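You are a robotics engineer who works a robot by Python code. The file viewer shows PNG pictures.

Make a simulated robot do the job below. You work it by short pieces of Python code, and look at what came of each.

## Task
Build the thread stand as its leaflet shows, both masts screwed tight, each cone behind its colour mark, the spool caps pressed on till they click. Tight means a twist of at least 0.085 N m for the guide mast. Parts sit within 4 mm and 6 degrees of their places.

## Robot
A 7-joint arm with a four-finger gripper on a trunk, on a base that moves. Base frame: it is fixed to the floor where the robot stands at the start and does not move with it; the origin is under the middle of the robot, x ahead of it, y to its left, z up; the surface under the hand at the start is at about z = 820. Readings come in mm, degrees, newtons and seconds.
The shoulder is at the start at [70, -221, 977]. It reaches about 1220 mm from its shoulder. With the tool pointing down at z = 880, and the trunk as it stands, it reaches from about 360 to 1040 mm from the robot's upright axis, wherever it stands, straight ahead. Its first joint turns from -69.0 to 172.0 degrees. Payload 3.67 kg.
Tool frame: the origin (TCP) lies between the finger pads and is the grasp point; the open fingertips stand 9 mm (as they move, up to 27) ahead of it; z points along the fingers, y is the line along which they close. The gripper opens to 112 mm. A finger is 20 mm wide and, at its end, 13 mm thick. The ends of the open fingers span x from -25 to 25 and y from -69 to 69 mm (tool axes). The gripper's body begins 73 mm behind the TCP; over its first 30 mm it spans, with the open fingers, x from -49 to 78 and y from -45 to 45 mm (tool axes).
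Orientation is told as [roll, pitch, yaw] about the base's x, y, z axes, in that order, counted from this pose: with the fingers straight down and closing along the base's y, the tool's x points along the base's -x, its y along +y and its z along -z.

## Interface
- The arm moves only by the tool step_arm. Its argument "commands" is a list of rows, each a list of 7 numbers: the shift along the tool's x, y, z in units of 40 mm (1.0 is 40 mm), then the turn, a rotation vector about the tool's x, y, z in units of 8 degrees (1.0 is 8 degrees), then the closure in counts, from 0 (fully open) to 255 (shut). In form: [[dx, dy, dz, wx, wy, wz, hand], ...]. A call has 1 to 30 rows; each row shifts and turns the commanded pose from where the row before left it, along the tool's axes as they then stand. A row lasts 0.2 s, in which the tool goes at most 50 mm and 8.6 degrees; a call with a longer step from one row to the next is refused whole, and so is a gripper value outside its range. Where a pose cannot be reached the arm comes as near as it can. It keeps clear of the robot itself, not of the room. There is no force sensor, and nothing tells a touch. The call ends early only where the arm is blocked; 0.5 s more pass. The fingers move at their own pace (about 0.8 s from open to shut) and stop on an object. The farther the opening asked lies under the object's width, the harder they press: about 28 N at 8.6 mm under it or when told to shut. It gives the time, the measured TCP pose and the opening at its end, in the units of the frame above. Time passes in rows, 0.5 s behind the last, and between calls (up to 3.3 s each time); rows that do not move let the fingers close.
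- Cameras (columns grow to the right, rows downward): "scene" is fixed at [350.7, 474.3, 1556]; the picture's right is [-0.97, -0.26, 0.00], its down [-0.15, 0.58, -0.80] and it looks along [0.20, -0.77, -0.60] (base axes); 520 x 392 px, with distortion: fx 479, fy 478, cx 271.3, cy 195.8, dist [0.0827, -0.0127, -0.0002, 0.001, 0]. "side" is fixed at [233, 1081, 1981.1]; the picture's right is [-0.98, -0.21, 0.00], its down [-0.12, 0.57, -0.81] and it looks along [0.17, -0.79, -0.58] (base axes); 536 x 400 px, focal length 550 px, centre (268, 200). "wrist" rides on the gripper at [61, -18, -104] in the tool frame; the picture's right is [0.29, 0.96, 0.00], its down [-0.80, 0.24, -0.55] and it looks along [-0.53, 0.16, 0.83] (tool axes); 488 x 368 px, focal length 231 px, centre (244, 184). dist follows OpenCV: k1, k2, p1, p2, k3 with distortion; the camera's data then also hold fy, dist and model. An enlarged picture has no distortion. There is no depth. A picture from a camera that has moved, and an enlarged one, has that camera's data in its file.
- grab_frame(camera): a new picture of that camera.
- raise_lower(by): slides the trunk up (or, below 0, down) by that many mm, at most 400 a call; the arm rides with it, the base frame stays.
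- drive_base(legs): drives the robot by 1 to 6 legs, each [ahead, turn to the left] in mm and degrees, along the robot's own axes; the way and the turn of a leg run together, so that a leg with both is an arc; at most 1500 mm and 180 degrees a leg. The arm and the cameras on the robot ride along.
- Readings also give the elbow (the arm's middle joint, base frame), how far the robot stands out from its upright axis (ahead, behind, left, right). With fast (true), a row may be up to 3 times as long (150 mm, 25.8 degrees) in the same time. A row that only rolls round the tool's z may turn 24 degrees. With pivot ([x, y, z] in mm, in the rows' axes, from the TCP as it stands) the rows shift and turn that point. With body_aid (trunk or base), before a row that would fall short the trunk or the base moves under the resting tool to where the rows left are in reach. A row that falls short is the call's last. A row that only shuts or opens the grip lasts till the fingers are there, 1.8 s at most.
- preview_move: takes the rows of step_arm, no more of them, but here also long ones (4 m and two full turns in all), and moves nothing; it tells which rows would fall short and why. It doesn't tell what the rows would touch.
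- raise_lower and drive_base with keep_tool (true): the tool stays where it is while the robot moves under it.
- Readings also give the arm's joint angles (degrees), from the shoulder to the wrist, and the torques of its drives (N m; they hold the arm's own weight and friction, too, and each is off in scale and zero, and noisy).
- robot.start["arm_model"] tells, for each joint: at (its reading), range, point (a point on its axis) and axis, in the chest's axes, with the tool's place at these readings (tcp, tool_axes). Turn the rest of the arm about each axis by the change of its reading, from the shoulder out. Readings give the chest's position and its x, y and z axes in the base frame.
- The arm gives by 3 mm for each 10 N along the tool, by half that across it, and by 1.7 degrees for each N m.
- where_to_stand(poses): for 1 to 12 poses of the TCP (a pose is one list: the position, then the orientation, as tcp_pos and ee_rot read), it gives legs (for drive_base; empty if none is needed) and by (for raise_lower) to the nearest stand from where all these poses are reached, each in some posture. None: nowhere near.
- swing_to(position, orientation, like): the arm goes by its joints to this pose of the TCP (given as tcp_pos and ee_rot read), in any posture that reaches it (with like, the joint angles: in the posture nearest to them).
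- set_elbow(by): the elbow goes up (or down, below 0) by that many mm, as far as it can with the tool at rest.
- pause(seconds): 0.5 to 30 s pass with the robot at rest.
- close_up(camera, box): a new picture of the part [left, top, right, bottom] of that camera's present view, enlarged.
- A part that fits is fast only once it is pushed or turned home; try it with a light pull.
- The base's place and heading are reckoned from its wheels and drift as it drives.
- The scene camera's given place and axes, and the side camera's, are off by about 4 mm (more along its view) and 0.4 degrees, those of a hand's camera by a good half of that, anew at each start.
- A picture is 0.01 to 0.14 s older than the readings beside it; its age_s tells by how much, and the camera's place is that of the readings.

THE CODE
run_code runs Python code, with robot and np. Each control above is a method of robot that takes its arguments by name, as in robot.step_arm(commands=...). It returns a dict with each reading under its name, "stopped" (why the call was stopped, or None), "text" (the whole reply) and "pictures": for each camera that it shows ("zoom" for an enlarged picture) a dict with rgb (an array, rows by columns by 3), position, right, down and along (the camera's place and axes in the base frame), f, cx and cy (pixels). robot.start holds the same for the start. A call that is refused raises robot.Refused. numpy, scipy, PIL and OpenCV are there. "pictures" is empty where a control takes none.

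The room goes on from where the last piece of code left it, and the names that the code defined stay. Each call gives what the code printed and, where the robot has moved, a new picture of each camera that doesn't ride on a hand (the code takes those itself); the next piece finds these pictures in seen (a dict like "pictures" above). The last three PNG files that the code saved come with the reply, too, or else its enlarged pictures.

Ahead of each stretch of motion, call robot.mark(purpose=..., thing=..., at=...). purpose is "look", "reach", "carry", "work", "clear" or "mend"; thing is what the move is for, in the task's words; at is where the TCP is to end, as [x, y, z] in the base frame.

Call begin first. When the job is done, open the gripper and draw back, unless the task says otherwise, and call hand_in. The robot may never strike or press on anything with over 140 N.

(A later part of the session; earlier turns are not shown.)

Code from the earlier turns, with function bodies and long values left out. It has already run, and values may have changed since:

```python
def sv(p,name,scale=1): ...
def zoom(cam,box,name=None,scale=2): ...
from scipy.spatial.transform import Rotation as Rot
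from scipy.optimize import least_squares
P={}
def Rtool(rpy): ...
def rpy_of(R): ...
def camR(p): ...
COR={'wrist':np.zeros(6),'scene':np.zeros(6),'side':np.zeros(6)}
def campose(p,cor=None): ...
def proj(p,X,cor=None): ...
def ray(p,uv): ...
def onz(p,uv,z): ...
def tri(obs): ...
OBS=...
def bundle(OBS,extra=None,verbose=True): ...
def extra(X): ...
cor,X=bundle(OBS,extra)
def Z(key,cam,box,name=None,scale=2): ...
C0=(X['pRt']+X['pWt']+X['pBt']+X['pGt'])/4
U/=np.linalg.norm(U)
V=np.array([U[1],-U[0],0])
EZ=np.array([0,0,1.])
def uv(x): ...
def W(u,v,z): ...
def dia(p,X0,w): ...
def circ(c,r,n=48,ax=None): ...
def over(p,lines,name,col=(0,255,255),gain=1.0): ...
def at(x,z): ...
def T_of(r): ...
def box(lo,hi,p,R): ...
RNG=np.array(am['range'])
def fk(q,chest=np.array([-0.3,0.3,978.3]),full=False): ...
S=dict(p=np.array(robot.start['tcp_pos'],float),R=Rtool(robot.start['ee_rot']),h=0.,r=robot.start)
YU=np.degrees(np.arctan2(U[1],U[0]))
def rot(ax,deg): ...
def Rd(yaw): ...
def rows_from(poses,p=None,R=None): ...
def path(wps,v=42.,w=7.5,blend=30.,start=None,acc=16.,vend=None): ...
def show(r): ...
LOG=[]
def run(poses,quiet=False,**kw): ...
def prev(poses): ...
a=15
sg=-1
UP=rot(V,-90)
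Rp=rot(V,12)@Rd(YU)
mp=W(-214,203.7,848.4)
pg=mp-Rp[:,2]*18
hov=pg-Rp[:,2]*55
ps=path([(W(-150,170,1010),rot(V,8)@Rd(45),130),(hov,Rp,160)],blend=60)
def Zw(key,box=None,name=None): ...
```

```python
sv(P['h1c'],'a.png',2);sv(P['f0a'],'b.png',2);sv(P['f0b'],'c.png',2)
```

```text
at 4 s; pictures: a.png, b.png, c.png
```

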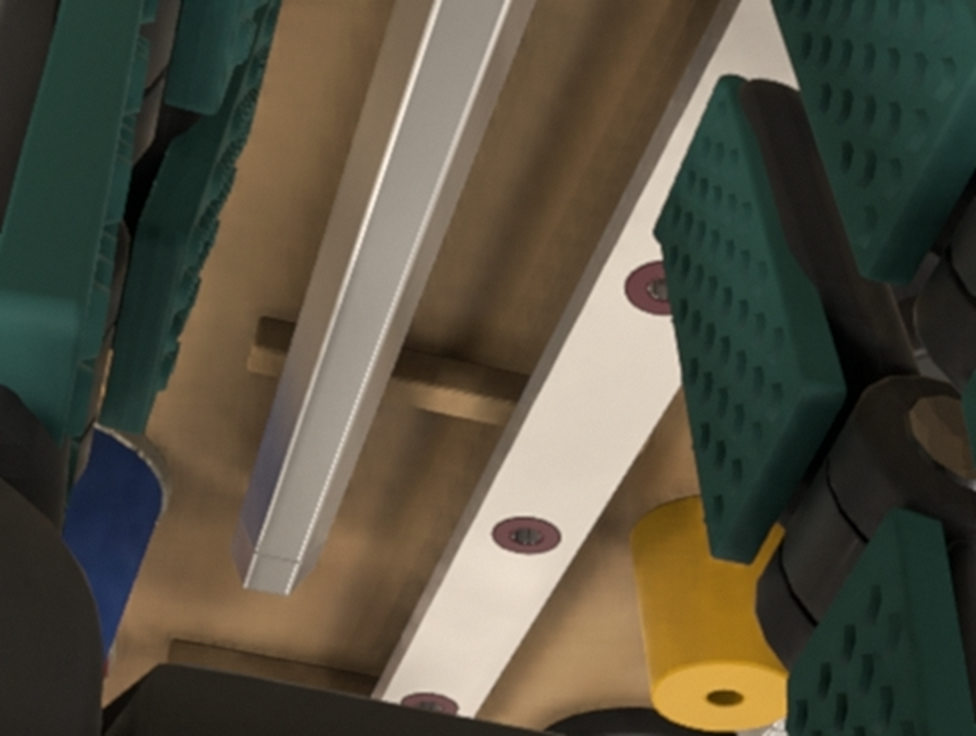

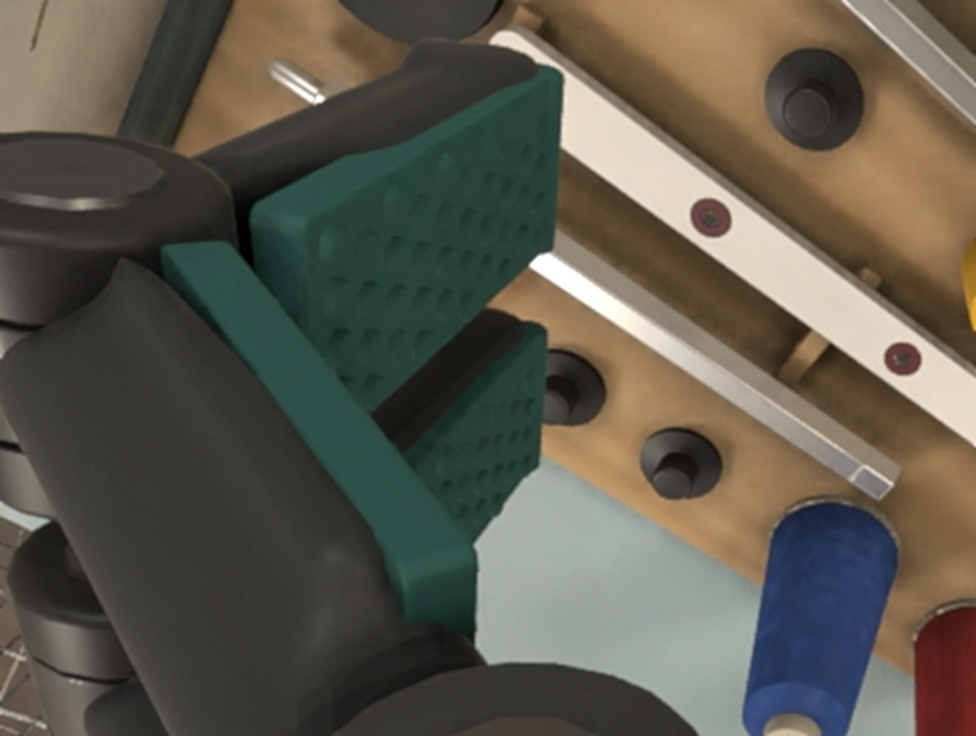

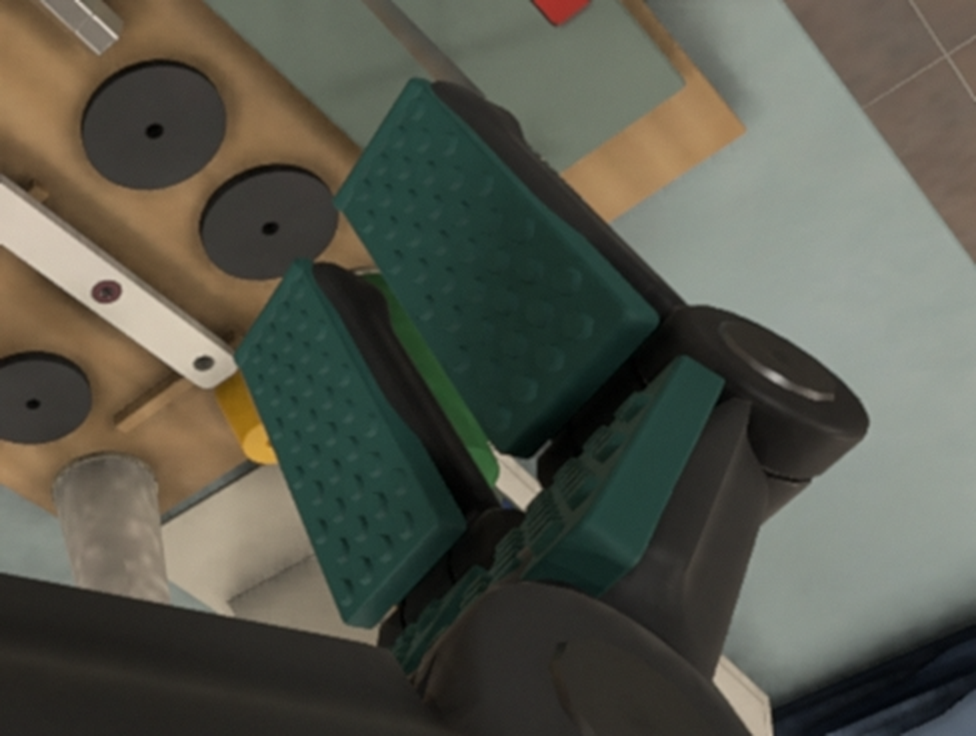

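```python
OBS['h1a']=dict(c3=(257,301),Ft_p=(695,459),Ft_m=(769,479))
OBS['h1b']=dict(disc4=(358,225),yB=(668,414),Ft_p=(53,184),Ft_m=(105,198),Nt_p=(551,534),Nt_m=(586,541),sGt=(792,667))
OBS['h1c']=dict(e3=(526,535),e4=(659,289),yC=(725,697),Fh_p=(245,587),Fh_m=(290,594))
OBS['w4']=dict(Nt_m=(473,299),Nt_p=(427,374));OBS['w5']=dict(Nh_m=(599,468),Nh_p=(549,513),yC=(55,463),disc2=(701,727));OBS['w6']=dict(Fh_m=(699,548),Fh_p=(663,586),e3=(725,218),c1=(120,546))
OBS['s1'].update(Nh_m=(566,220),Nh_p=(528,206));OBS['s2'].update(Nt_m=(594,430),Nt_p=(559,416));OBS['s3'].update(Fh_m=(279,489),Fh_p=(246,477),Ft_m=(814,120),Ft_p=(783,110))
OBS['h1t']=dict(yD=(207,496),c3=(314,489),c2=(69,648),disc4=(687,656),yB=(898,637),bh2=(553,693),pBt=(848,692))
for k in OBS:
    for n in ('mNh','mFh'): OBS[k].pop(n,None)
P['h1t']['T']=T_of(S['r']);P['g1']['T']=T_of(robot.start)
PAD=[('f0a',112,-1,'+o',(562,72)),('f0a',112,-1,'+i',(553,250)),('f0a',112,-1,'-i',(546,325)),('f0a',112,-1,'-o',(540,465)),
('f0b',112,1,'+o',(412,80)),('f0b',112,1,'+i',(336,203)),('f0b',112,1,'-i',(297,262)),('f0b',112,1,'-o',(235,358)),
('h1a',42.3,-1,'+o',(498,532)),('h1b',42.3,1,'+o',(216,324)),('h1b',42.3,1,'+i',(166,440)),('h1b',42.3,1,'-i',(140,498)),('h1b',42.3,1,'-o',(100,592)),('h1c',42.3,1,'-i',(722,76)),('h1c',42.3,1,'-o',(654,234)),
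('h1t',42.3,-1,'-o',(329,413)),('h1t',42.3,-1,'-i',(372,400)),('h1t',42.3,-1,'+i',(396,392)),('h1t',42.3,-1,'+o',(440,379))]
def vkey(p): return tuple(np.round(p['T'][0],1))
def bundle2(OBS,PAD,extra,verbose=True):
    names=sorted({n for k in OBS for n in OBS[k]});good=[];X0={}
    for n in names:
        ob=[(P[k],OBS[k][n]) for k in OBS if n in OBS[k]]
        if len({tuple(np.round(p['position'])) for p,_ in ob})>=2: good.append(n);X0[n]=tri(ob)
    views=sorted({vkey(P[k]) for k in list(OBS)+[a[0] for a in PAD] if P[k]['cam']=='wrist'});ops=sorted({a[1] for a in PAD})
    cams=['wrist','scene','side'];nv=len(views);o1=18+6*nv;o2=o1+3+len(ops)
    def unpack(x): return {c:x[6*i:6*i+6] for i,c in enumerate(cams)},{v:x[18+6*i:24+6*i] for i,v in enumerate(views)},x[o1:o2],{n:x[o2+3*i:o2+3+3*i] for i,n in enumerate(good)}
    def res(x):
        cor,dv,pp,X=unpack(x);r=[]
        for k in OBS:
            ns=[n for n in OBS[k] if n in X]
            if not ns: continue
            Y=np.array([X[n] for n in ns]);p=P[k]
            if p['cam']=='wrist':
                d=dv[vkey(p)];Y=(Y-p['T'][0]-d[:3])@Rot.from_rotvec(np.radians(d[3:])).as_matrix()+p['T'][0]
            r+=list(((proj(p,Y,cor)-np.array([OBS[k][n] for n in ns]))/1.2).ravel())
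        for k,o,s,c,u in PAD:
            p=P[k];l=np.array([(1 if c[0]=='+' else -1)*(pp[0] if c[1]=='o' else pp[1]),s*(o/2+pp[2]),pp[3+ops.index(o)]]);Y=p['T'][1]@l
            if p['cam']!='wrist':
                d=dv[vkey(p)];Y=Rot.from_rotvec(np.radians(d[3:])).apply(Y)+d[:3]
            r+=list((proj(p,Y+p['T'][0],cor)-u)/2.5)
        r+=list(cor['wrist']/np.array([1.5,1.5,2,.2,.2,.2]))+list(cor['scene']/np.array([3,3,5,.3,.3,.3]))+list(cor['side']/np.array([3,3,5,.3,.3,.3]))
        for d in dv.values(): r+=list(d/np.array([.4,.4,.4,.08,.08,.08]))
        r+=[(pp[3+ops.index(112)]-8.7)/0.7,pp[2]/0.7]
        return np.array(r+extra(X))
    x0=np.concatenate([COR[c] for c in cams]+[np.zeros(6*nv),[24,6,0],[20]*len(ops)]+[X0[n] for n in good])
    s=least_squares(res,x0,loss='soft_l1',f_scale=2);cor,dv,pp,X=unpack(s.x)
    print(cor,'rms',np.sqrt(np.mean(s.fun**2)),'max',np.abs(s.fun).max());print(dv.values());print('pads',pp,ops)
    return cor,X
def extra2(X):
    r=extra(X)
    for c in 'RWBG': pass
    r+=[(X['Ft_p'][2]-X['Fh_p'][2])/.2,(X['Nt_p'][2]-X['Nh_p'][2])/.2,(np.linalg.norm(X['pRt']-X['pGt'])-240)/0.3]
    return r
cor,X2=bundle2(OBS,PAD,extra2)
for n in X2: print(n,uv(X2[n]),X2[n]-X.get(n,X2[n]))
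```

```text
{'wrist': array([ 0.13, -3.5 , -1.26,  0.18, -0.19, -0.19]), 'scene': array([ 0.  ,  3.99,  3.04,  0.29, -0.22, -0.03]), 'side': array([ 1.  ,  2.89, -4.3 , -0.32,  0.05, -0.09])} rms 0.675732900905111 max 6.022016381827579
dict_values([array([ 0.62, -0.07, -0.2 , -0.04, -0.02, -0.04]), array([-0.56,  0.01,  0.29, -0.01,  0.02,  0.05])])
pads [24.9   5.13  0.14 28.55  8.18] [42.3, 112]
Fh_m [-26.1  197.91 853.21] [0. 0. 0.]
Fh_p [-25.79 206.97 852.97] [0. 0. 0.]
Ft_m [-245.94  198.37  852.56] [0. 0. 0.]
Ft_p [-245.66  207.24  852.8 ] [0. 0. 0.]
Nh_m [ 21.05  70.17 845.2 ] [0. 0. 0.]
Nh_p [ 21.18  79.41 844.53] [0. 0. 0.]
Nt_m [-198.74   62.68  844.12] [0. 0. 0.]
Nt_p [-198.75   71.72  844.51] [0. 0. 0.]
bh2 [-196.42  154.95  847.22] [-2.05 -0.15 -2.86]
blue [-16.53 253.64 939.69] [-1.52 -0.31 -2.9 ]
c1 [-88.73 257.61 846.91] [-1.63 -0.19 -3.07]
c2 [-141.37  258.13  846.83] [-1.65 -0.68 -3.13]
c3 [-245.22  257.87  846.74] [-1.81 -0.95 -3.21]
cN [-129.34  107.37  846.81] [-2.01 -0.44 -3.11]
disc1 [140.6   90.55 836.25] [-1.72  0.14 -3.09]
disc2 [ 66.51  90.55 836.28] [-1.76  0.06 -3.03]
disc3 [137.68 233.53 836.24] [-1.5   0.08 -3.08]
disc4 [-248.67  148.76  836.22] [-2.05 -0.34 -3.  ]
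e1 [106.43 156.7  845.3 ] [-1.65 -0.05 -3.2 ]
e2 [ 26.28 156.67 845.44] [-1.69 -0.21 -3.14]
e3 [-53.68 156.68 845.49] [-1.77 -0.2  -2.93]
e4 [-133.72  156.8   845.53] [-1.76 -0.21 -2.84]
mB [-42.07 -45.98 843.42] [-2.27 -0.29 -3.16]
mR [118.94 -45.99 843.35] [-2.06  0.05 -3.17]
mW [ 38.25 -46.08 843.43] [-2.21 -0.14 -3.17]
pBb [-41.11  -1.81 843.54] [-2.16 -0.36 -3.17]
pBt [-41.15  -1.8  975.49] [-2.18 -0.39 -2.7 ]
pGb [-121.13   -1.94  843.54] [-2.22 -0.4  -3.14]
pGt [-121.16   -1.85  975.41] [-2.2  -0.38 -2.71]
pRb [119.    -1.78 843.37] [-1.89 -0.07 -3.2 ]
pRt [118.99  -1.67 975.48] [-1.87 -0.09 -2.78]
pWb [ 39.05  -1.84 843.48] [-2.03 -0.14 -3.16]
pWt [ 39.05  -1.8  975.51] [-2.   -0.14 -2.72]
sGt [-186.57   -1.4   854.44] [-2.33 -4.26 -5.3 ]
sRt [183.51  -1.15 854.44] [-1.36 -2.36 -5.3 ]
yB [-244.29   90.6   864.3 ] [-2.08 -0.49 -3.01]
yC [-40.4  110.42 864.47] [-1.89 -0.03 -2.92]
yD [-198.25  258.64  864.39] [-1.78 -0.3  -2.97]
at 4 s; pictures: none, as the robot has not moved
```

```python
Zw('h1d',[95,220,185,288],'a.png');Zw('h1e',[365,270,455,338],'b.png');Z('h1u','scene',[295,55,381,120],'c.png');P['h1u']['T']=T_of(S['r']);P['h1s']['T']=T_of(S['r'])
```

```text
at 4 s; pictures: a.png, b.png, c.png
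```

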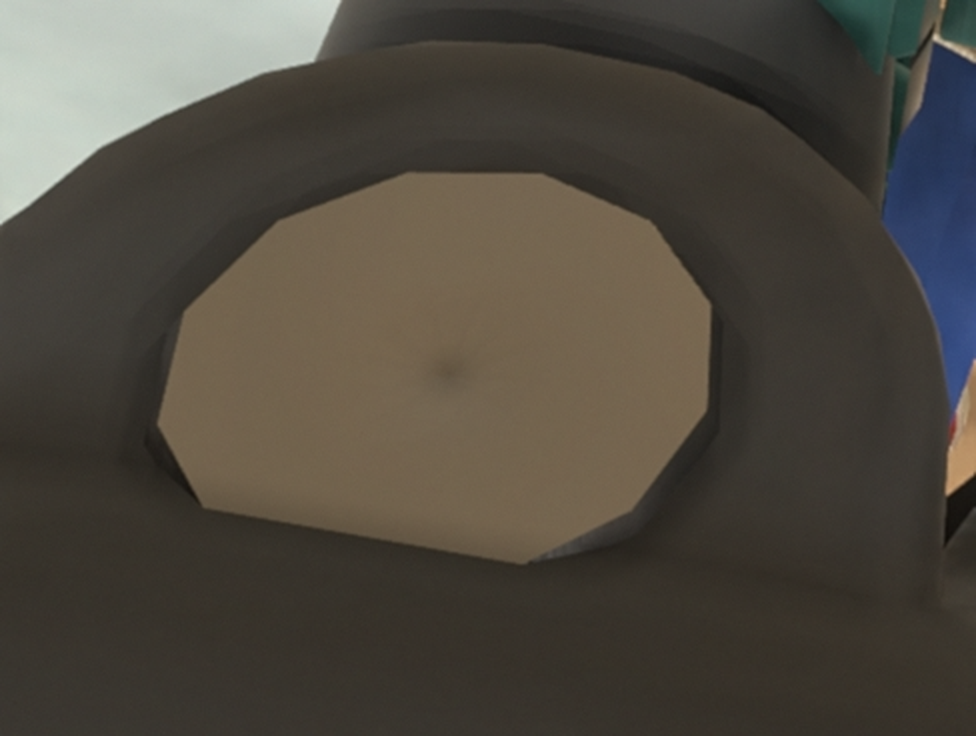

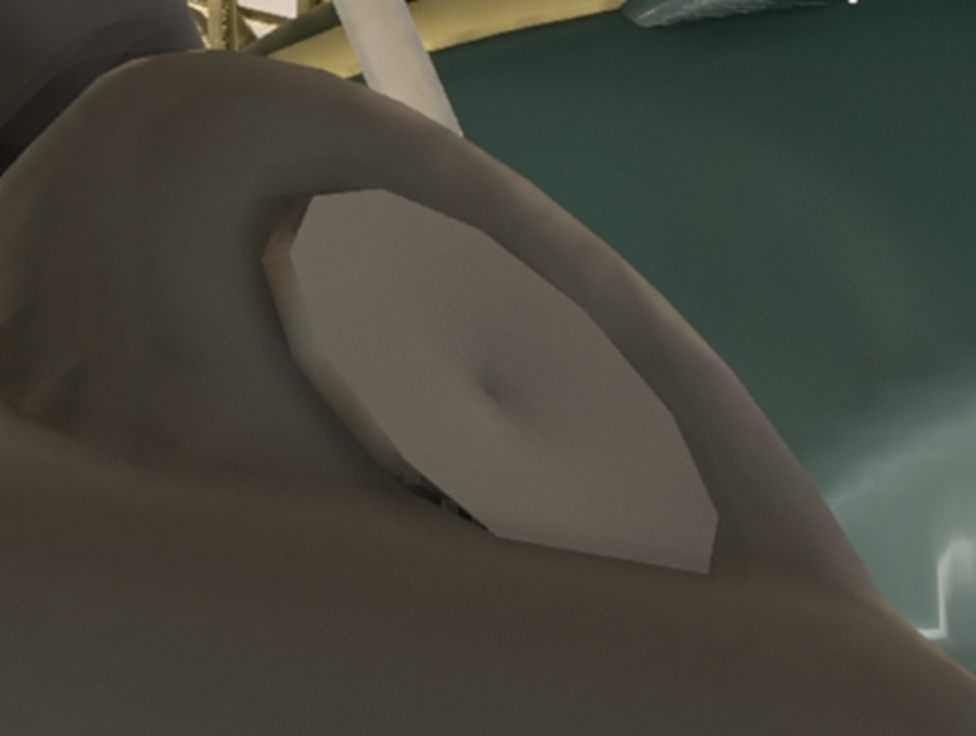

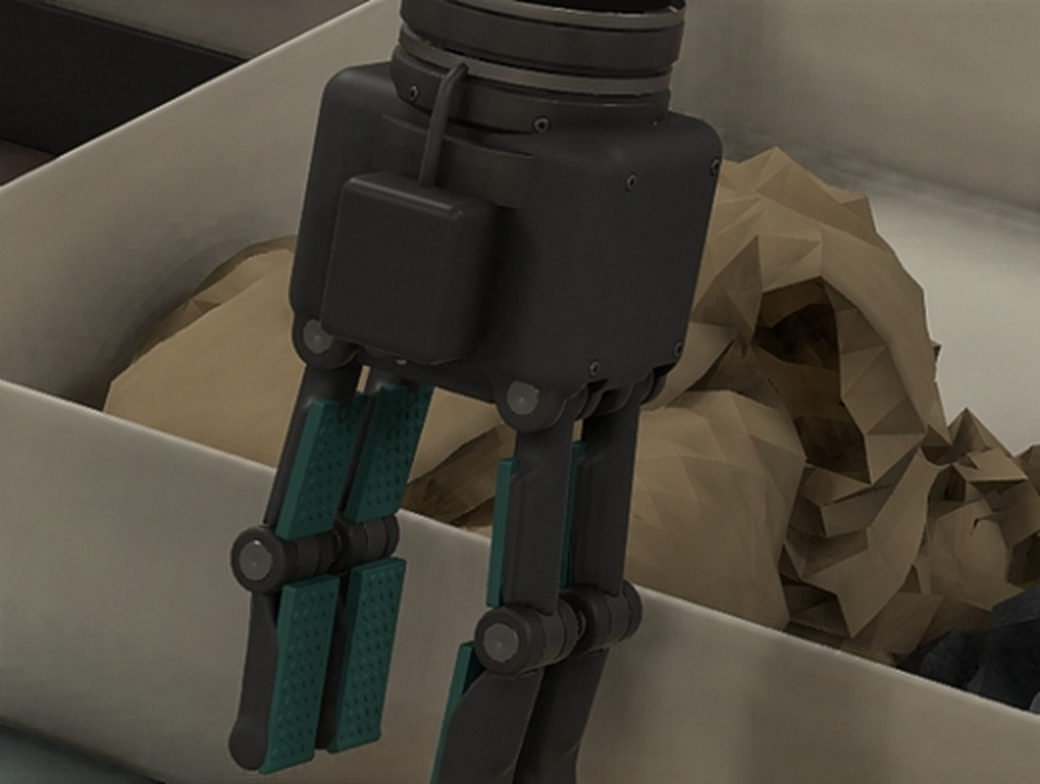

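```python
P['g2']['T']=T_of(robot.start)
G0=dict(xo=25,xi=5,dp=0,Lt=45,xb=29,yb=27,zb=-70,xk=28,dk=12,L=52,xs=20,ys=43,z1=-135,z2=-82)
def zk(o,g): return g['zb']+np.sqrt(g['L']**2-(o/2+g['dk']-g['yb'])**2)
def feat(f,o,g):
    t,sx,sy=f
    if t=='B': return np.array([sx*g['xb'],sy*g['yb'],g['zb']])
    if t=='K': return np.array([sx*g['xk'],sy*(o/2+g['dk']),zk(o,g)])
    if t in 'oi': return np.array([sx*g['x'+t],sy*(o/2+g['dp']),zk(o,g)+g['Lt']])
    if t in '12': return np.array([sx*g['xs'],sy*g['ys'],g['z'+t]])
TF=[(k,o,(c[1],1 if c[0]=='+' else -1,s),u,3.) for k,o,s,c,u in PAD]
TF+=[('h1d',0,('B',1,-1),(448,371),5),('h1e',0,('B',1,1),(493,390),5),('h1u',0,('B',-1,-1),(316,337),1.2),('h1u',0,('B',-1,1),(521,398),1.2),
('h1u',42.3,('K',-1,-1),(256,560),1.2),('h1u',42.3,('K',-1,1),(499,642),1.2),('h1a',42.3,('K',1,-1),(229,668),3),('h1b',42.3,('K',1,1),(421,513),3),('f0a',112,('K',1,-1),(66,176),6),('f0b',112,('K',1,1),(781,360),4)]
for k,us in [('h1u',[(631,182),(715,166),(594,368),(679,350)]),('g1',[(449.5,247.5),(576.5,259.5),(435.5,383.5),(559.5,395.5)]),('g2',[(423.5,398.5),(519.5,407.5),(417.5,496.5),(512.5,506.5)])]:
    for f,u in zip([('1',-1,1),('1',1,1),('2',-1,1),('2',1,1)],us): TF.append((k,0,f,u,1.0))
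def bundle3(OBS,TF,extra):
    names=sorted({n for k in OBS for n in OBS[k]});good=[];X0={}
    for n in names:
        ob=[(P[k],OBS[k][n]) for k in OBS if n in OBS[k]]
        if len({tuple(np.round(p['position'])) for p,_ in ob})>=2: good.append(n);X0[n]=tri(ob)
    views=sorted({vkey(P[k]) for k in OBS if P[k]['cam']=='wrist'}|{vkey(P[a[0]]) for a in TF});gk=list(G0)
    cams=['wrist','scene','side'];nv=len(views);o1=18+6*nv;o2=o1+len(gk)
    def unpack(x): return {c:x[6*i:6*i+6] for i,c in enumerate(cams)},{v:x[18+6*i:24+6*i] for i,v in enumerate(views)},dict(zip(gk,x[o1:o2])),{n:x[o2+3*i:o2+3+3*i] for i,n in enumerate(good)}
    def res(x,lab=None):
        cor,dv,g,X=unpack(x);r=[]
        for k in OBS:
            ns=[n for n in OBS[k] if n in X]
            if not ns: continue
            Y=np.array([X[n] for n in ns]);p=P[k]
            if p['cam']=='wrist':
                d=dv[vkey(p)];Y=(Y-p['T'][0]-d[:3])@Rot.from_rotvec(np.radians(d[3:])).as_matrix()+p['T'][0]
            r+=list(((proj(p,Y,cor)-np.array([OBS[k][n] for n in ns]))/1.2).ravel())
            if lab is not None: lab+=[(k,n) for n in ns for _ in 'xy']
        for k,o,f,u,sig in TF:
            p=P[k];Y=p['T'][1]@feat(f,o,g)
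            if p['cam']!='wrist':
                d=dv[vkey(p)];Y=Rot.from_rotvec(np.radians(d[3:])).apply(Y)+d[:3]
            r+=list((proj(p,Y+p['T'][0],cor)-u)/sig)
            if lab is not None: lab+=[(k,f)]*2
        r+=list(cor['wrist']/np.array([1.5,1.5,2,.2,.2,.2]))+list(cor['scene']/np.array([3,3,5,.3,.3,.3]))+list(cor['side']/np.array([3,3,5,.3,.3,.3]))
        for d in dv.values(): r+=list(d/np.array([.4,.4,.4,.08,.08,.08]))
        r+=[(zk(112,g)+g['Lt']-8.7)/0.7,(g['zb']+g['L']+g['Lt']-26.7)/0.7,g['dp']/0.7]
        return np.array(r+extra(X))
    x0=np.concatenate([COR[c] for c in cams]+[np.zeros(6*nv),[G0[k] for k in gk]]+[X0[n] for n in good])
    s=least_squares(res,x0,loss='soft_l1',f_scale=2);cor,dv,g,X=unpack(s.x);lab=[];r=res(s.x,lab)
    print(cor,'rms',np.sqrt(np.mean(r**2)));print([(lab[i] if i<len(lab) else i-len(lab),round(float(r[i]),1)) for i in np.argsort(-abs(r))[:8]]);print(list(dv.values()));print({k:round(float(v),1) for k,v in g.items()},[(o,round(float(zk(o,g)+g['Lt']),1)) for o in (112,80,70,58,42,30,16,0)])
    return cor,X,g,dv
OBS['h1b'].pop('sGt')
cor,X2,G,dv=bundle3(OBS,TF,extra2)
for n in ['Fh_m','Fh_p','Ft_m','Ft_p','disc1','disc4','pRt','pGt']: print(n,uv(X2[n]))
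```

```text
{'wrist': array([ 1.03, -2.95, -1.88,  0.14, -0.42, -0.18]), 'scene': array([-1.36,  5.54,  5.1 ,  0.43, -0.15,  0.08]), 'side': array([-0.81,  5.9 , -0.17, -0.19,  0.11,  0.02])} rms 0.7746141400413813
[(('h1c', 'e4'), 5.6), (('f0a', ('K', 1, -1)), -3.3), (('f0b', ('i', -1, 1)), -2.7), (('f0b', ('i', 1, 1)), -2.5), (('f0b', ('o', 1, 1)), -2.4), (('h1a', ('o', 1, -1)), 2.3), (('f0b', ('K', 1, 1)), -2.3), (('f0a', ('K', 1, -1)), -2.3)]
[array([ 0.64, -0.32,  0.03,  0.08,  0.05,  0.  ]), array([-0.69,  0.24,  0.11,  0.03,  0.03,  0.09])]
{'xo': 24.9, 'xi': 5.0, 'dp': 0.2, 'Lt': 48.5, 'xb': 26.7, 'yb': 28.0, 'zb': -77.0, 'xk': 26.6, 'dk': 13.4, 'L': 55.3, 'xs': 19.1, 'ys': 40.8, 'z1': -128.5, 'z2': -86.3} [(112, 8.1), (80, 20.6), (70, 22.9), (58, 24.8), (42, 26.4), (30, 26.7), (16, 26.3), (0, 24.8)]
Fh_m [-26.41 197.91 854.65]
Fh_p [-26.12 206.96 854.44]
Ft_m [-246.14  197.97  854.1 ]
Ft_p [-245.86  206.78  854.3 ]
disc1 [140.43  90.9  837.56]
disc4 [-248.72  148.58  837.63]
pRt [119.13  -1.36 976.18]
pGt [-120.96   -1.8   976.12]
at 4 s; pictures: none, as the robot has not moved
```

```python
COR.update(cor);Xold=X;X=dict(X2)
def setframe():
    global C0,U,V,YU
    C0=(X['pRt']+X['pWt']+X['pBt']+X['pGt'])/4; C0[2]=0
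    U=X['pRt']-X['pGt'];U[2]=0;U/=np.linalg.norm(U);V=np.array([U[1],-U[0],0]);YU=np.degrees(np.arctan2(U[1],U[0]))
setframe()
ZB=X['disc1'][2]-7;ZP=X['pRb'][2];print(ZB,ZP,YU)
def tipz(o): return zk(o,G)+G['Lt']
def hc(o): return float(np.clip((112-o)/112*255,0,255))
Fh=(X['Fh_m']+X['Fh_p'])/2-8*EZ;Ft=(X['Ft_m']+X['Ft_p'])/2-8*EZ;print(uv(Fh),uv(Ft))
print('rest',uv(onz(P['h1a'],(570,630),ZB+8)),uv(onz(P['h1b'],(130,350),ZB+8)))
m=(Ft-Fh);m[2]=0;m/=np.linalg.norm(m);yaw=np.degrees(np.arctan2(-m[1],-m[0]));print(yaw)
Vm=np.array([-m[1],m[0],0]);print(Vm@V)
Rp=rot(Vm,12)@Rd(yaw);UP=rot(Vm,-90)
mp=Ft-m*33;pg=mp-Rp[:,2]*18.8
print('low corner z',(pg+Rp@[25,0,26.7])[2],'grasp',uv(pg),'gap centre at tips',uv(pg+Rp@[0,0,26.7]))
ps=path([(pg-Rp[:,2]*30,Rp,hc(32),20),(pg,Rp,hc(32),12)])
robot.mark(purpose='reach',thing='guide mast',at=[float(v) for v in pg])
run(ps)
Zw('h2',None,'a.png');Z('h2s','scene',[280,100,366,165],'b.png')
```

```text
830.5628933002972 844.5057679363393 65.88382163656782
[-25.   204.07 846.54] [-244.73  204.41  846.2 ]
rest [-209.79  216.64  838.56] [-209.03  182.    838.56]
65.97320055649193
0.9999987832682079
low corner z 833.2765744745903 grasp [-215.64  204.37  864.59] gap centre at tips [-210.09  204.36  838.47]
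t 5.1 uvz [-215.72  205.63  866.1 ] rpy [0.1, -11.9, 65.8] open 32.0 err [-0.08  1.26  1.51] aerr [-0.05  0.13 -0.15] 
 q [155.7, 29.2, -47.7, 93.2, 12.9, -56.2, -127.6] tq [29.36, -34.29, -0.28, -13.49, -0.11, -0.24, 0.21] chest z 977.0 stop None
at 5 s; pictures: scene, side, a.png, b.png
```

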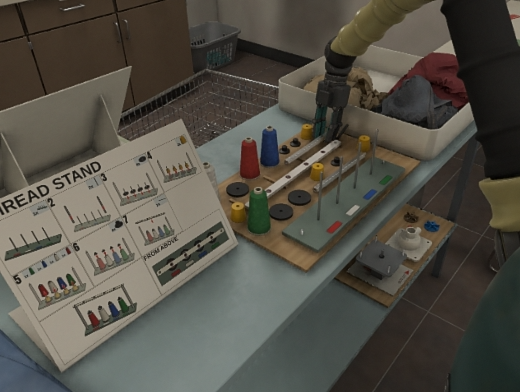

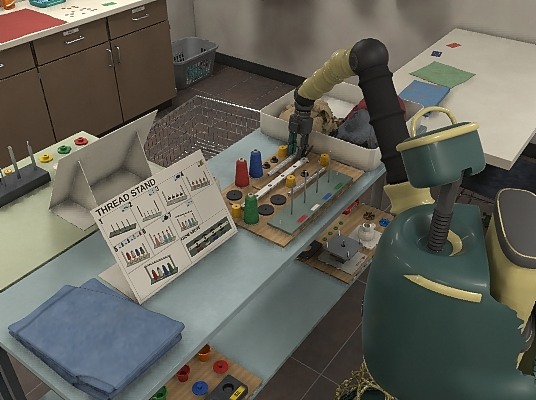

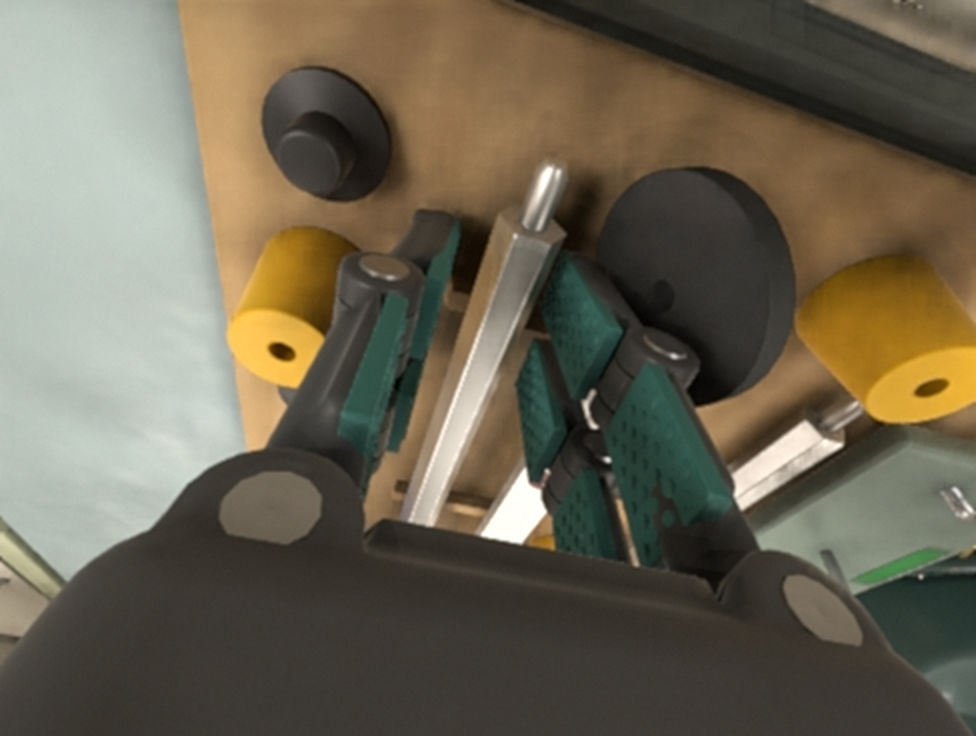

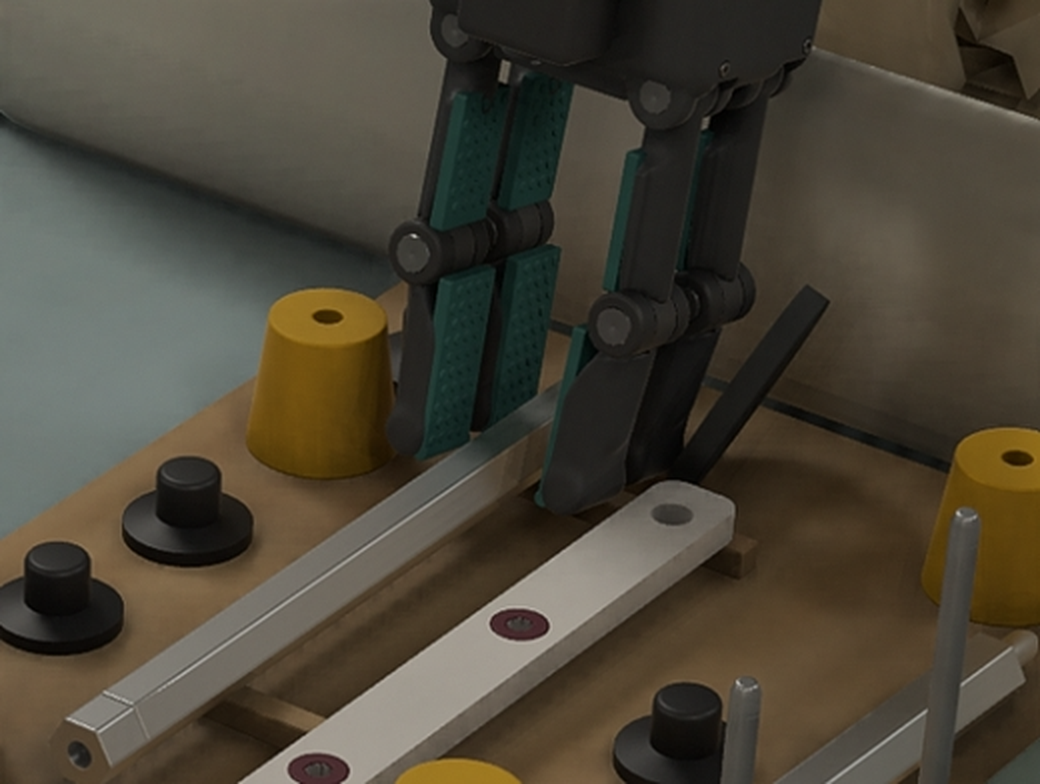

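```python
robot.mark(purpose='reach',thing='guide mast',at=[float(v) for v in pg])
run([(pg,Rp,hc(o)) for o in (29,26,23,20,16,10,0)])
Zw('h3',None,'a.png');Z('h3s','scene',[280,100,366,165],'b.png')
```

```text
t 7.0 uvz [-215.47  205.95  865.9 ] rpy [0.2, -12.3, 65.7] open 17.8 err [0.17 1.58 1.31] aerr [ 0.35  0.06 -0.23] 
 q [155.6, 29.4, -47.6, 93.0, 12.8, -56.5, -127.5] tq [28.98, -35.7, 1.11, -13.28, 0.14, -0.54, 0.23] chest z 977.0 stop None
at 7 s; pictures: scene, side, a.png, b.png
```

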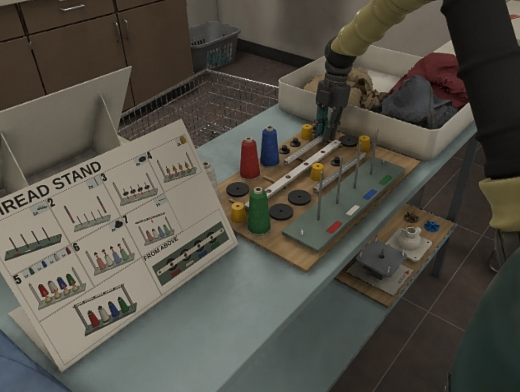

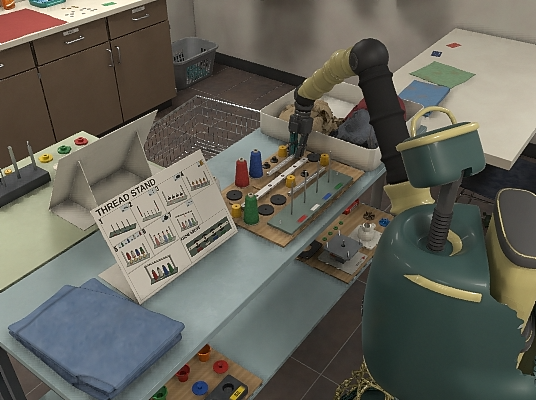

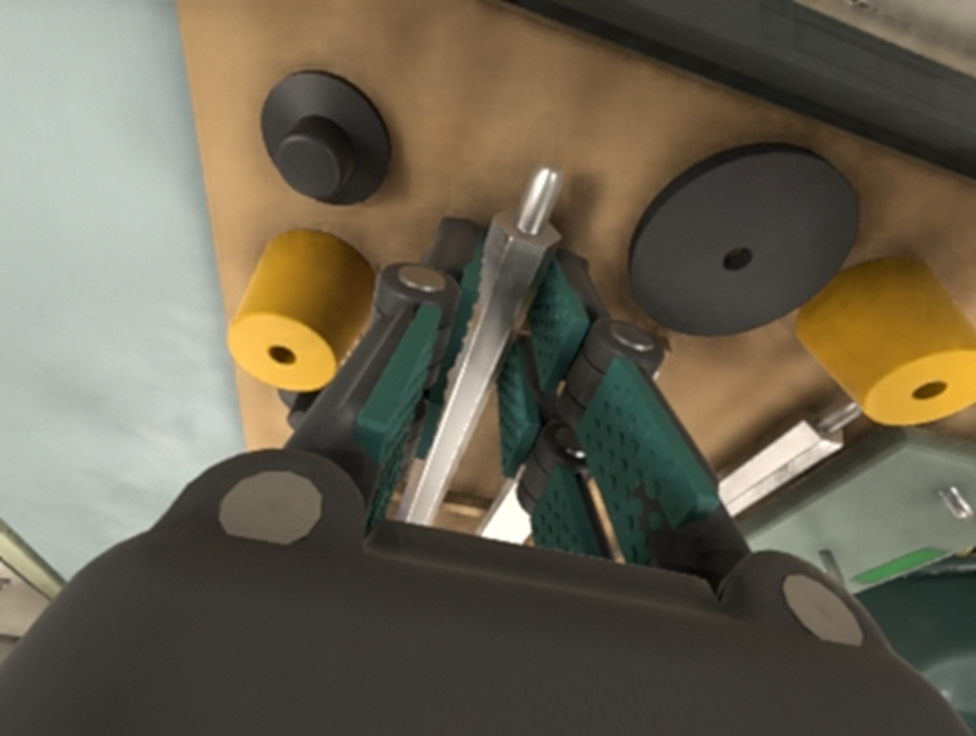

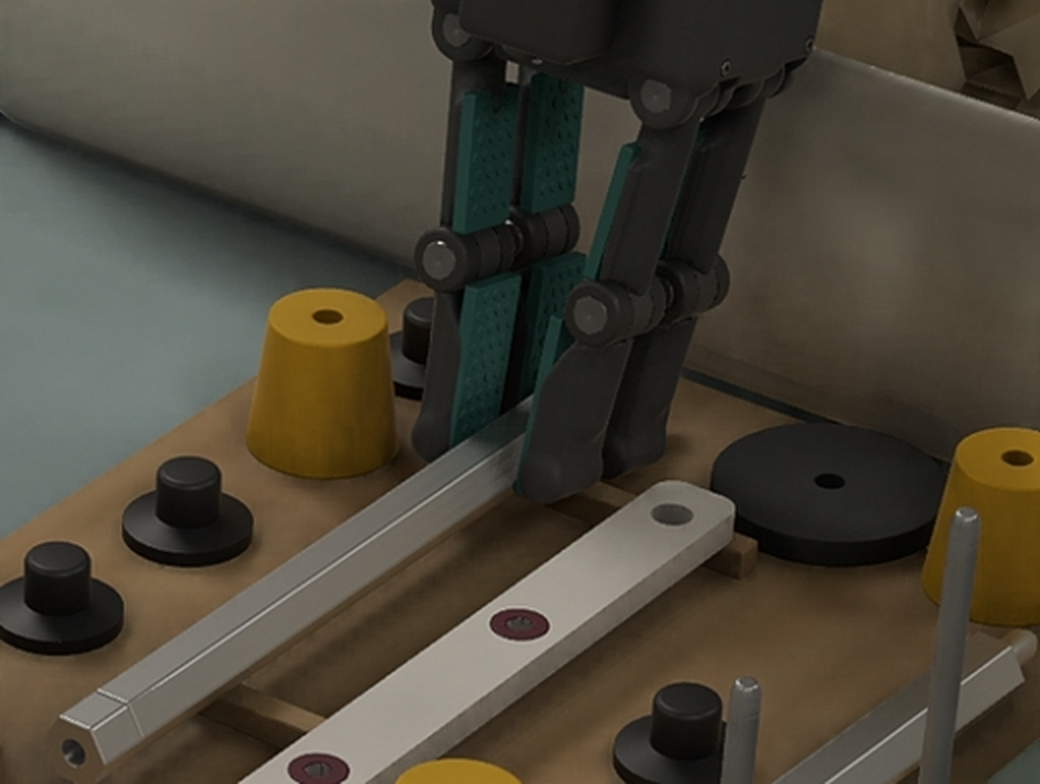

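```python
print('disc4 now',uv(onz(P['h3s'],(829,481),ZB+7)),uv(onz(P['h3'],(737,258),ZB+7)))
pm,Rm=T_of(S['r'])
hp=onz(P['h3s'],(58,716),854.5);hm=onz(P['h3s'],(91,728),854.5);print(uv(hp),uv(hm))
hole_w=(hp+hm)/2-8*EZ
bl=Rm.T@(hole_w-pm);print('hole in tool',bl)
al=Rm.T@((Ft+V*1.0)-hole_w);al/=np.linalg.norm(al);print('axis in tool',al)
ZS=ZP+12
for k,u in [('s2',(821,507)),('d1',(908,26)),('s1',(385,721)),('s4',(968,695)),('d1',(221,614))]: print(uv(onz(P[k],u,ZS)))
print(uv(onz(P['h1b'],(792,667),ZS)))
sG=W(-184,0,ZS);sR=W(184,0,ZS)
def align(a,b):
    c=np.cross(a,b);s=np.linalg.norm(c);return np.eye(3) if s<1e-9 else rot(c,np.degrees(np.arctan2(s,a@b)))
Rv=UP@Rp;Rv=align(Rv@al,EZ)@Rv
phi=10;Rv=rot(EZ,phi)@Rv
pe=sG+14*EZ-Rv@bl
def sl(A,B,t): return A@Rot.from_rotvec(Rot.from_matrix(A.T@B).as_rotvec()*t).as_matrix()
wps=[(pg+50*EZ,Rp,255,25),(W(-205,150,1040),sl(Rp,Rv,.55),255,40,60),(pe+22*EZ+25*V,Rv,255,35,30),(pe,Rv,255,15)]
ps=path(wps,w=7)
for p,R,h in ps: print(uv(p),uv(p+R@bl))
prev(ps)
```

```text
disc4 now [-249.15  144.9   837.56] [-249.08  143.93  837.56]
[-24.21 210.02 854.5 ] [-24.85 201.18 854.5 ]
hole in tool [-182.42    0.76   59.63]
axis in tool [ 0.98 -0.   -0.21]
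[-184.12    0.09  856.51]
[-183.33   -0.23  856.51]
[185.4   -0.06 856.51]
[185.53  -0.07 856.51]
[185.26   0.11 856.51]
[-186.33    3.66  856.51]
[-215.64  204.37  873.89] [-24.81 203.31 853.48]
[-215.63  204.29  895.82] [-24.82 203.22 875.18]
[-215.3   202.61  915.03] [-25.11 201.16 889.34]
[-214.19  196.93  931.74] [-27.08 194.28 889.09]
[-212.81  189.92  947.92] [-31.61 186.01 884.8 ]
[-211.44  182.9   964.1 ] [-38.38 178.01 881.28]
[-210.07  175.89  980.28] [-47.28 170.3  878.77]
[-208.7   168.88  996.46] [-58.19 162.87 877.51]
[-207.32  161.86 1012.63] [-70.96 155.74 877.72]
[-205.34  153.25 1027.68] [-84.81 147.3  878.45]
[-202.01  141.27 1039.18] [-97.8  135.76 878.11]
[-197.65  126.82 1047.45] [-109.57  121.94  877.  ]
[-192.22  109.56 1053.72] [-121.11  105.53  875.5 ]
[-186.65   91.9  1059.71] [-133.15   88.92  875.42]
[-181.07   74.24 1065.7 ] [-145.69   72.51  877.07]
[-175.49   56.58 1071.69] [-158.55   56.29  880.51]
[-169.91   38.92 1077.68] [-171.56   40.24  885.77]
[-165.75   24.25 1080.83] [-181.25   26.87  889.56]
[-164.67   14.19 1076.15] [-183.76   17.16  885.21]
[-164.57    3.52 1067.16] [-184.      6.53  876.25]
[-164.57   -3.   1061.42] [-184.     -0.    870.51]
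would fall short: row 15 (row 15: the arm would meet the robot's body; short by 20.0 mm and 6.0 degrees; another posture of the arm reaches the last pose; with body_aid the robot looks for a place from which the rows are in reach)
at 7 s; pictures: scene, side
```

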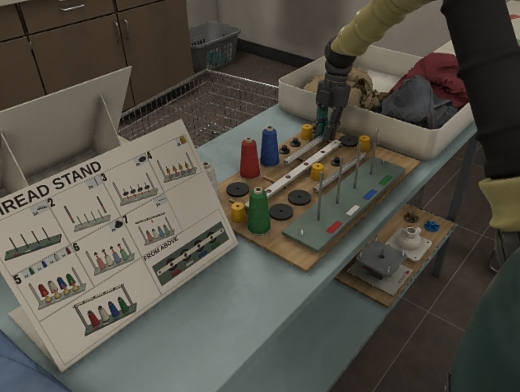

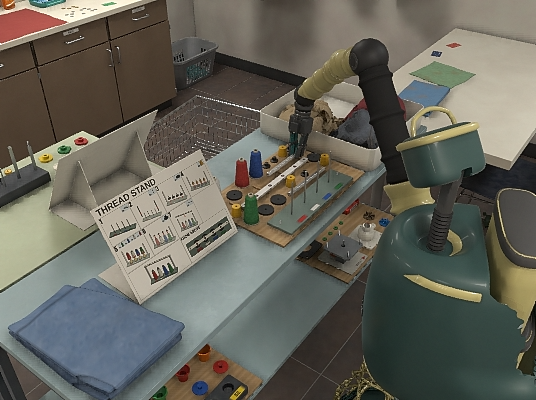

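```python
Rv0=UP@Rp;Rv0=align(Rv0@al,EZ)@Rv0
def plan_up(phi):
    Rv=rot(EZ,phi)@Rv0;pe=sG+14*EZ-Rv@bl
    wps=[(pg+50*EZ,Rp,255,25),(W(-205,150,1040),sl(Rp,Rv,.55),255,40,60),(pe+22*EZ+25*V,Rv,255,35,30),(pe,Rv,255,15)]
    return path(wps,w=7),Rv,pe
for phi in (-30,25,40,55,70,90,120):
    ps,Rv,pe=plan_up(phi);print(phi,len(ps),uv(C0+Rv[:,2]));prev(ps)
```

```text
-30 21 [-0.85 -0.49 -0.21]
every row is in reach
25 21 [-0.88  0.41 -0.21]
would fall short: row 14 (row 14: the arm would meet the robot's body; short by 9.0 mm and 2.0 degrees; the last pose is in reach with the trunk moved by -350.0 mm; with body_aid the robot looks for a place from which the rows are in reach)
40 22 [-0.75  0.63 -0.21]
would fall short: row 15, 16, 17, 18, 19, 20, 21, 22 (row 15: the arm would meet the robot's body; short by 9.0 mm and 2.0 degrees; the last pose is in reach with the trunk moved by -150.0 mm; with body_aid the robot looks for a place from which the rows are in reach)
55 23 [-0.56  0.8  -0.21]
would fall short: row 19, 20, 21, 22, 23 (row 19: joint 4 at its end (1 is at the shoulder); short by 12.0 mm and 4.0 degrees; the last pose is in reach with the trunk moved by -150.0 mm; with body_aid the robot looks for a place from which the rows are in reach)
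70 24 [-0.33  0.92 -0.21]
would fall short: row 13, 14, 15, 16, 17, 18, 19, 20, 21, 23 (row 13: joint 1, 7 at its end (1 is at the shoulder); short by 5.0 mm and 2.0 degrees; the last pose is in reach with the trunk moved by -150.0 mm; with body_aid the robot looks for a place from which the rows are in reach)
90 25 [ 0.    0.98 -0.21]
would fall short: row 11, 12, 13, 14, 15, 16, 17, 18, 19, 20, 21, 22, 24 (row 11: joint 1, 7 at its end (1 is at the shoulder); short by 6.0 mm and 3.0 degrees; the last pose is in reach with the trunk moved by -50.0 mm; with body_aid the robot looks for a place from which the rows are in reach)
120 28 [ 0.49  0.85 -0.21]
would fall short: row 10, 11, 12, 13, 14, 15, 16, 17, 18, 19, 20, 21, 22, 23, 24, 25, 27 (row 10: joint 1, 7 at its end (1 is at the shoulder); short by 7.0 mm and 4.0 degrees; another posture of the arm reaches the last pose; with body_aid the robot looks for a place from which the rows are in reach)
at 7 s; pictures: scene, side
```

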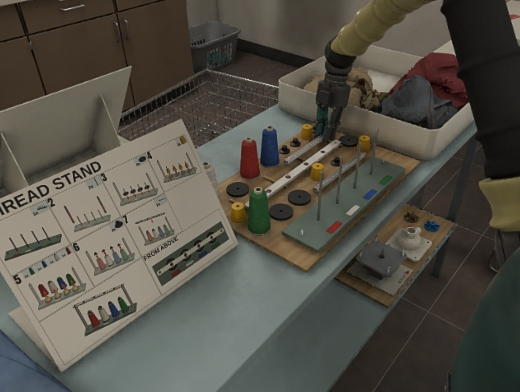

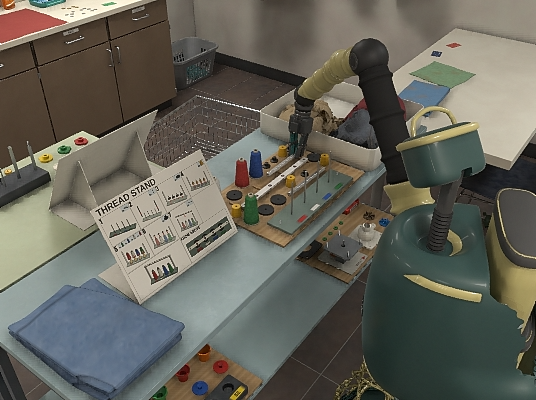

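```python
def orbit(c,p,R,degs,h=255,dz=0):
    return [(c+rot(EZ,d)@(p-c)+EZ*dz*(i+1)/len(degs),rot(EZ,d)@R,h) for i,d in enumerate(degs)]
for phi in (0,-10,-20):
    ps,Rv,pe=plan_up(phi);print(phi)
    ps2=ps[1::2]+[ps[-1]]+orbit(sG,pe-16*EZ,Rv,np.arange(0,-151,-10))
    print(len(ps[1::2])+1);prev(ps2);prev(ps)
def ik(p,R,q0,chest=np.array([-0.3,0.3,975.5]),wq=None):
    def f(q):
        a,B=fk(q,chest);return np.concatenate([(a-p),np.degrees(Rot.from_matrix(B@R.T).as_rotvec())*4,(q-q0)*0.02])
    s=least_squares(f,np.clip(q0,RNG[:,0]+.1,RNG[:,1]-.1),bounds=(RNG[:,0],RNG[:,1]));return s.x,np.linalg.norm(s.fun[:6])
q=np.array(S['r']['joint angles']);ps,Rv,pe=plan_up(-10)
for i,(p,R,h) in enumerate(ps+orbit(sG,pe-16*EZ,Rv,np.arange(0,-151,-10))):
    q,e=ik(p,R,q)
    if i%3==0: print(i,q,round(e,1),uv(fk(q,full=True)[2][3]))
```

```text
0
11
would fall short: row 23, 24, 25, 26, 27 (row 23: joint 6 at its end (1 is at the shoulder); short by 4.0 mm and 11.0 degrees; another posture of the arm reaches the last pose; with body_aid the robot looks for a place from which the rows are in reach)
every row is in reach
-10
11
would fall short: row 22, 23, 24, 25, 26, 27 (row 22: joint 6 at its end (1 is at the shoulder); short by 3.0 mm and 10.0 degrees; another posture of the arm reaches the last pose; with body_aid the robot looks for a place from which the rows are in reach)
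every row is in reach
-20
11
would fall short: row 21, 22, 23, 24, 25, 26, 27 (row 21: joint 6 at its end (1 is at the shoulder); short by 4.0 mm and 10.0 degrees; another posture of the arm reaches the last pose; with body_aid the robot looks for a place from which the rows are in reach)
every row is in reach
0 [ 156.1    28.99  -47.87   92.92   12.64  -56.92 -127.61] 0.0 [ -64.95 -134.78 1372.52]
3 [ 156.6    22.13  -50.31   93.86   10.85  -58.23 -125.05] 0.0 [ -12.98 -150.23 1401.65]
6 [ 151.71    8.79  -54.89   99.25    6.23  -52.49 -119.63] 0.0 [ 111.15 -149.54 1417.11]
9 [ 144.91   -3.41  -60.82  103.99    1.08  -47.54 -113.82] 0.0 [ 231.93 -144.22 1394.58]
12 [ 136.94  -14.49  -67.4   111.77   -3.82  -41.05 -107.6 ] 0.0 [ 340.37 -142.7  1342.94]
15 [131.04 -23.   -70.6  120.35 -18.48 -35.78 -91.51] 0.0 [ 415.83 -155.16 1292.4 ]
18 [138.65 -23.   -60.11 126.82 -49.07 -41.74 -61.01] 0.0 [ 401.39 -193.73 1335.04]
21 [137.62 -22.73 -58.54 130.09 -51.8  -40.13 -55.13] 0.0 [ 402.75 -186.2  1328.75]
24 [134.11 -11.61 -58.39 114.39 -34.15 -70.42 -61.06] 0.0 [ 328.85 -111.41 1323.59]
27 [129.28  -0.32 -63.03 100.69 -21.88 -95.82 -60.3 ] 0.0 [ 246.17  -41.99 1294.98]
30 [ 105.85    5.93  -88.15   91.82   -0.2  -115.    -79.58] 1.9 [ 224.13   56.74 1117.6 ]
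33 [ 170.     34.68  -50.84   94.71    4.13 -115.     16.32] 61.2 [-148.44 -214.89 1379.86]
36 [ 170.     33.2   -63.66   96.68   28.23 -115.     26.17] 25.4 [-144.35 -223.05 1386.67]
at 7 s; pictures: scene, side
```

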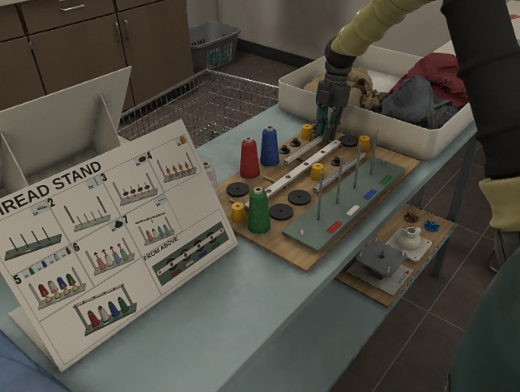

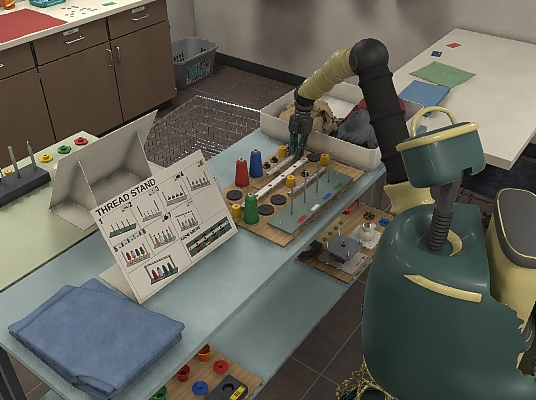

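```python
ps,Rv,pe=plan_up(-15)
print([np.round(uv(p+R@bl)).tolist() for p,R,h in ps[8:]])
robot.mark(purpose='carry',thing='guide mast',at=[float(v) for v in pe])
run(ps)
Zw('h4',None,'a.png');Z('h4s','scene',[330,40,450,180],'b.png');Z('h4d','side',[290,90,380,190],'c.png')
```

```text
[[-71.0, 169.0, 878.0], [-85.0, 160.0, 879.0], [-98.0, 148.0, 878.0], [-109.0, 134.0, 877.0], [-121.0, 117.0, 876.0], [-133.0, 99.0, 875.0], [-146.0, 81.0, 877.0], [-158.0, 62.0, 881.0], [-171.0, 43.0, 886.0], [-181.0, 28.0, 890.0], [-184.0, 17.0, 885.0], [-184.0, 7.0, 876.0], [-184.0, -0.0, 871.0]]
t 12.9 uvz [-162.94    6.59 1063.2 ] rpy [-0.1, 77.3, 50.9] open 17.8 err [2.17 1.1  1.78] aerr [ 0.42 -0.25  0.03] 
 q [80.0, -23.5, -118.0, 126.8, 45.2, -45.3, -145.3] tq [44.93, -0.63, -16.6, -3.61, -0.87, 1.72, 0.32] chest z 976.5 stop None
at 13 s; pictures: scene, side, a.png, b.png, c.png
```

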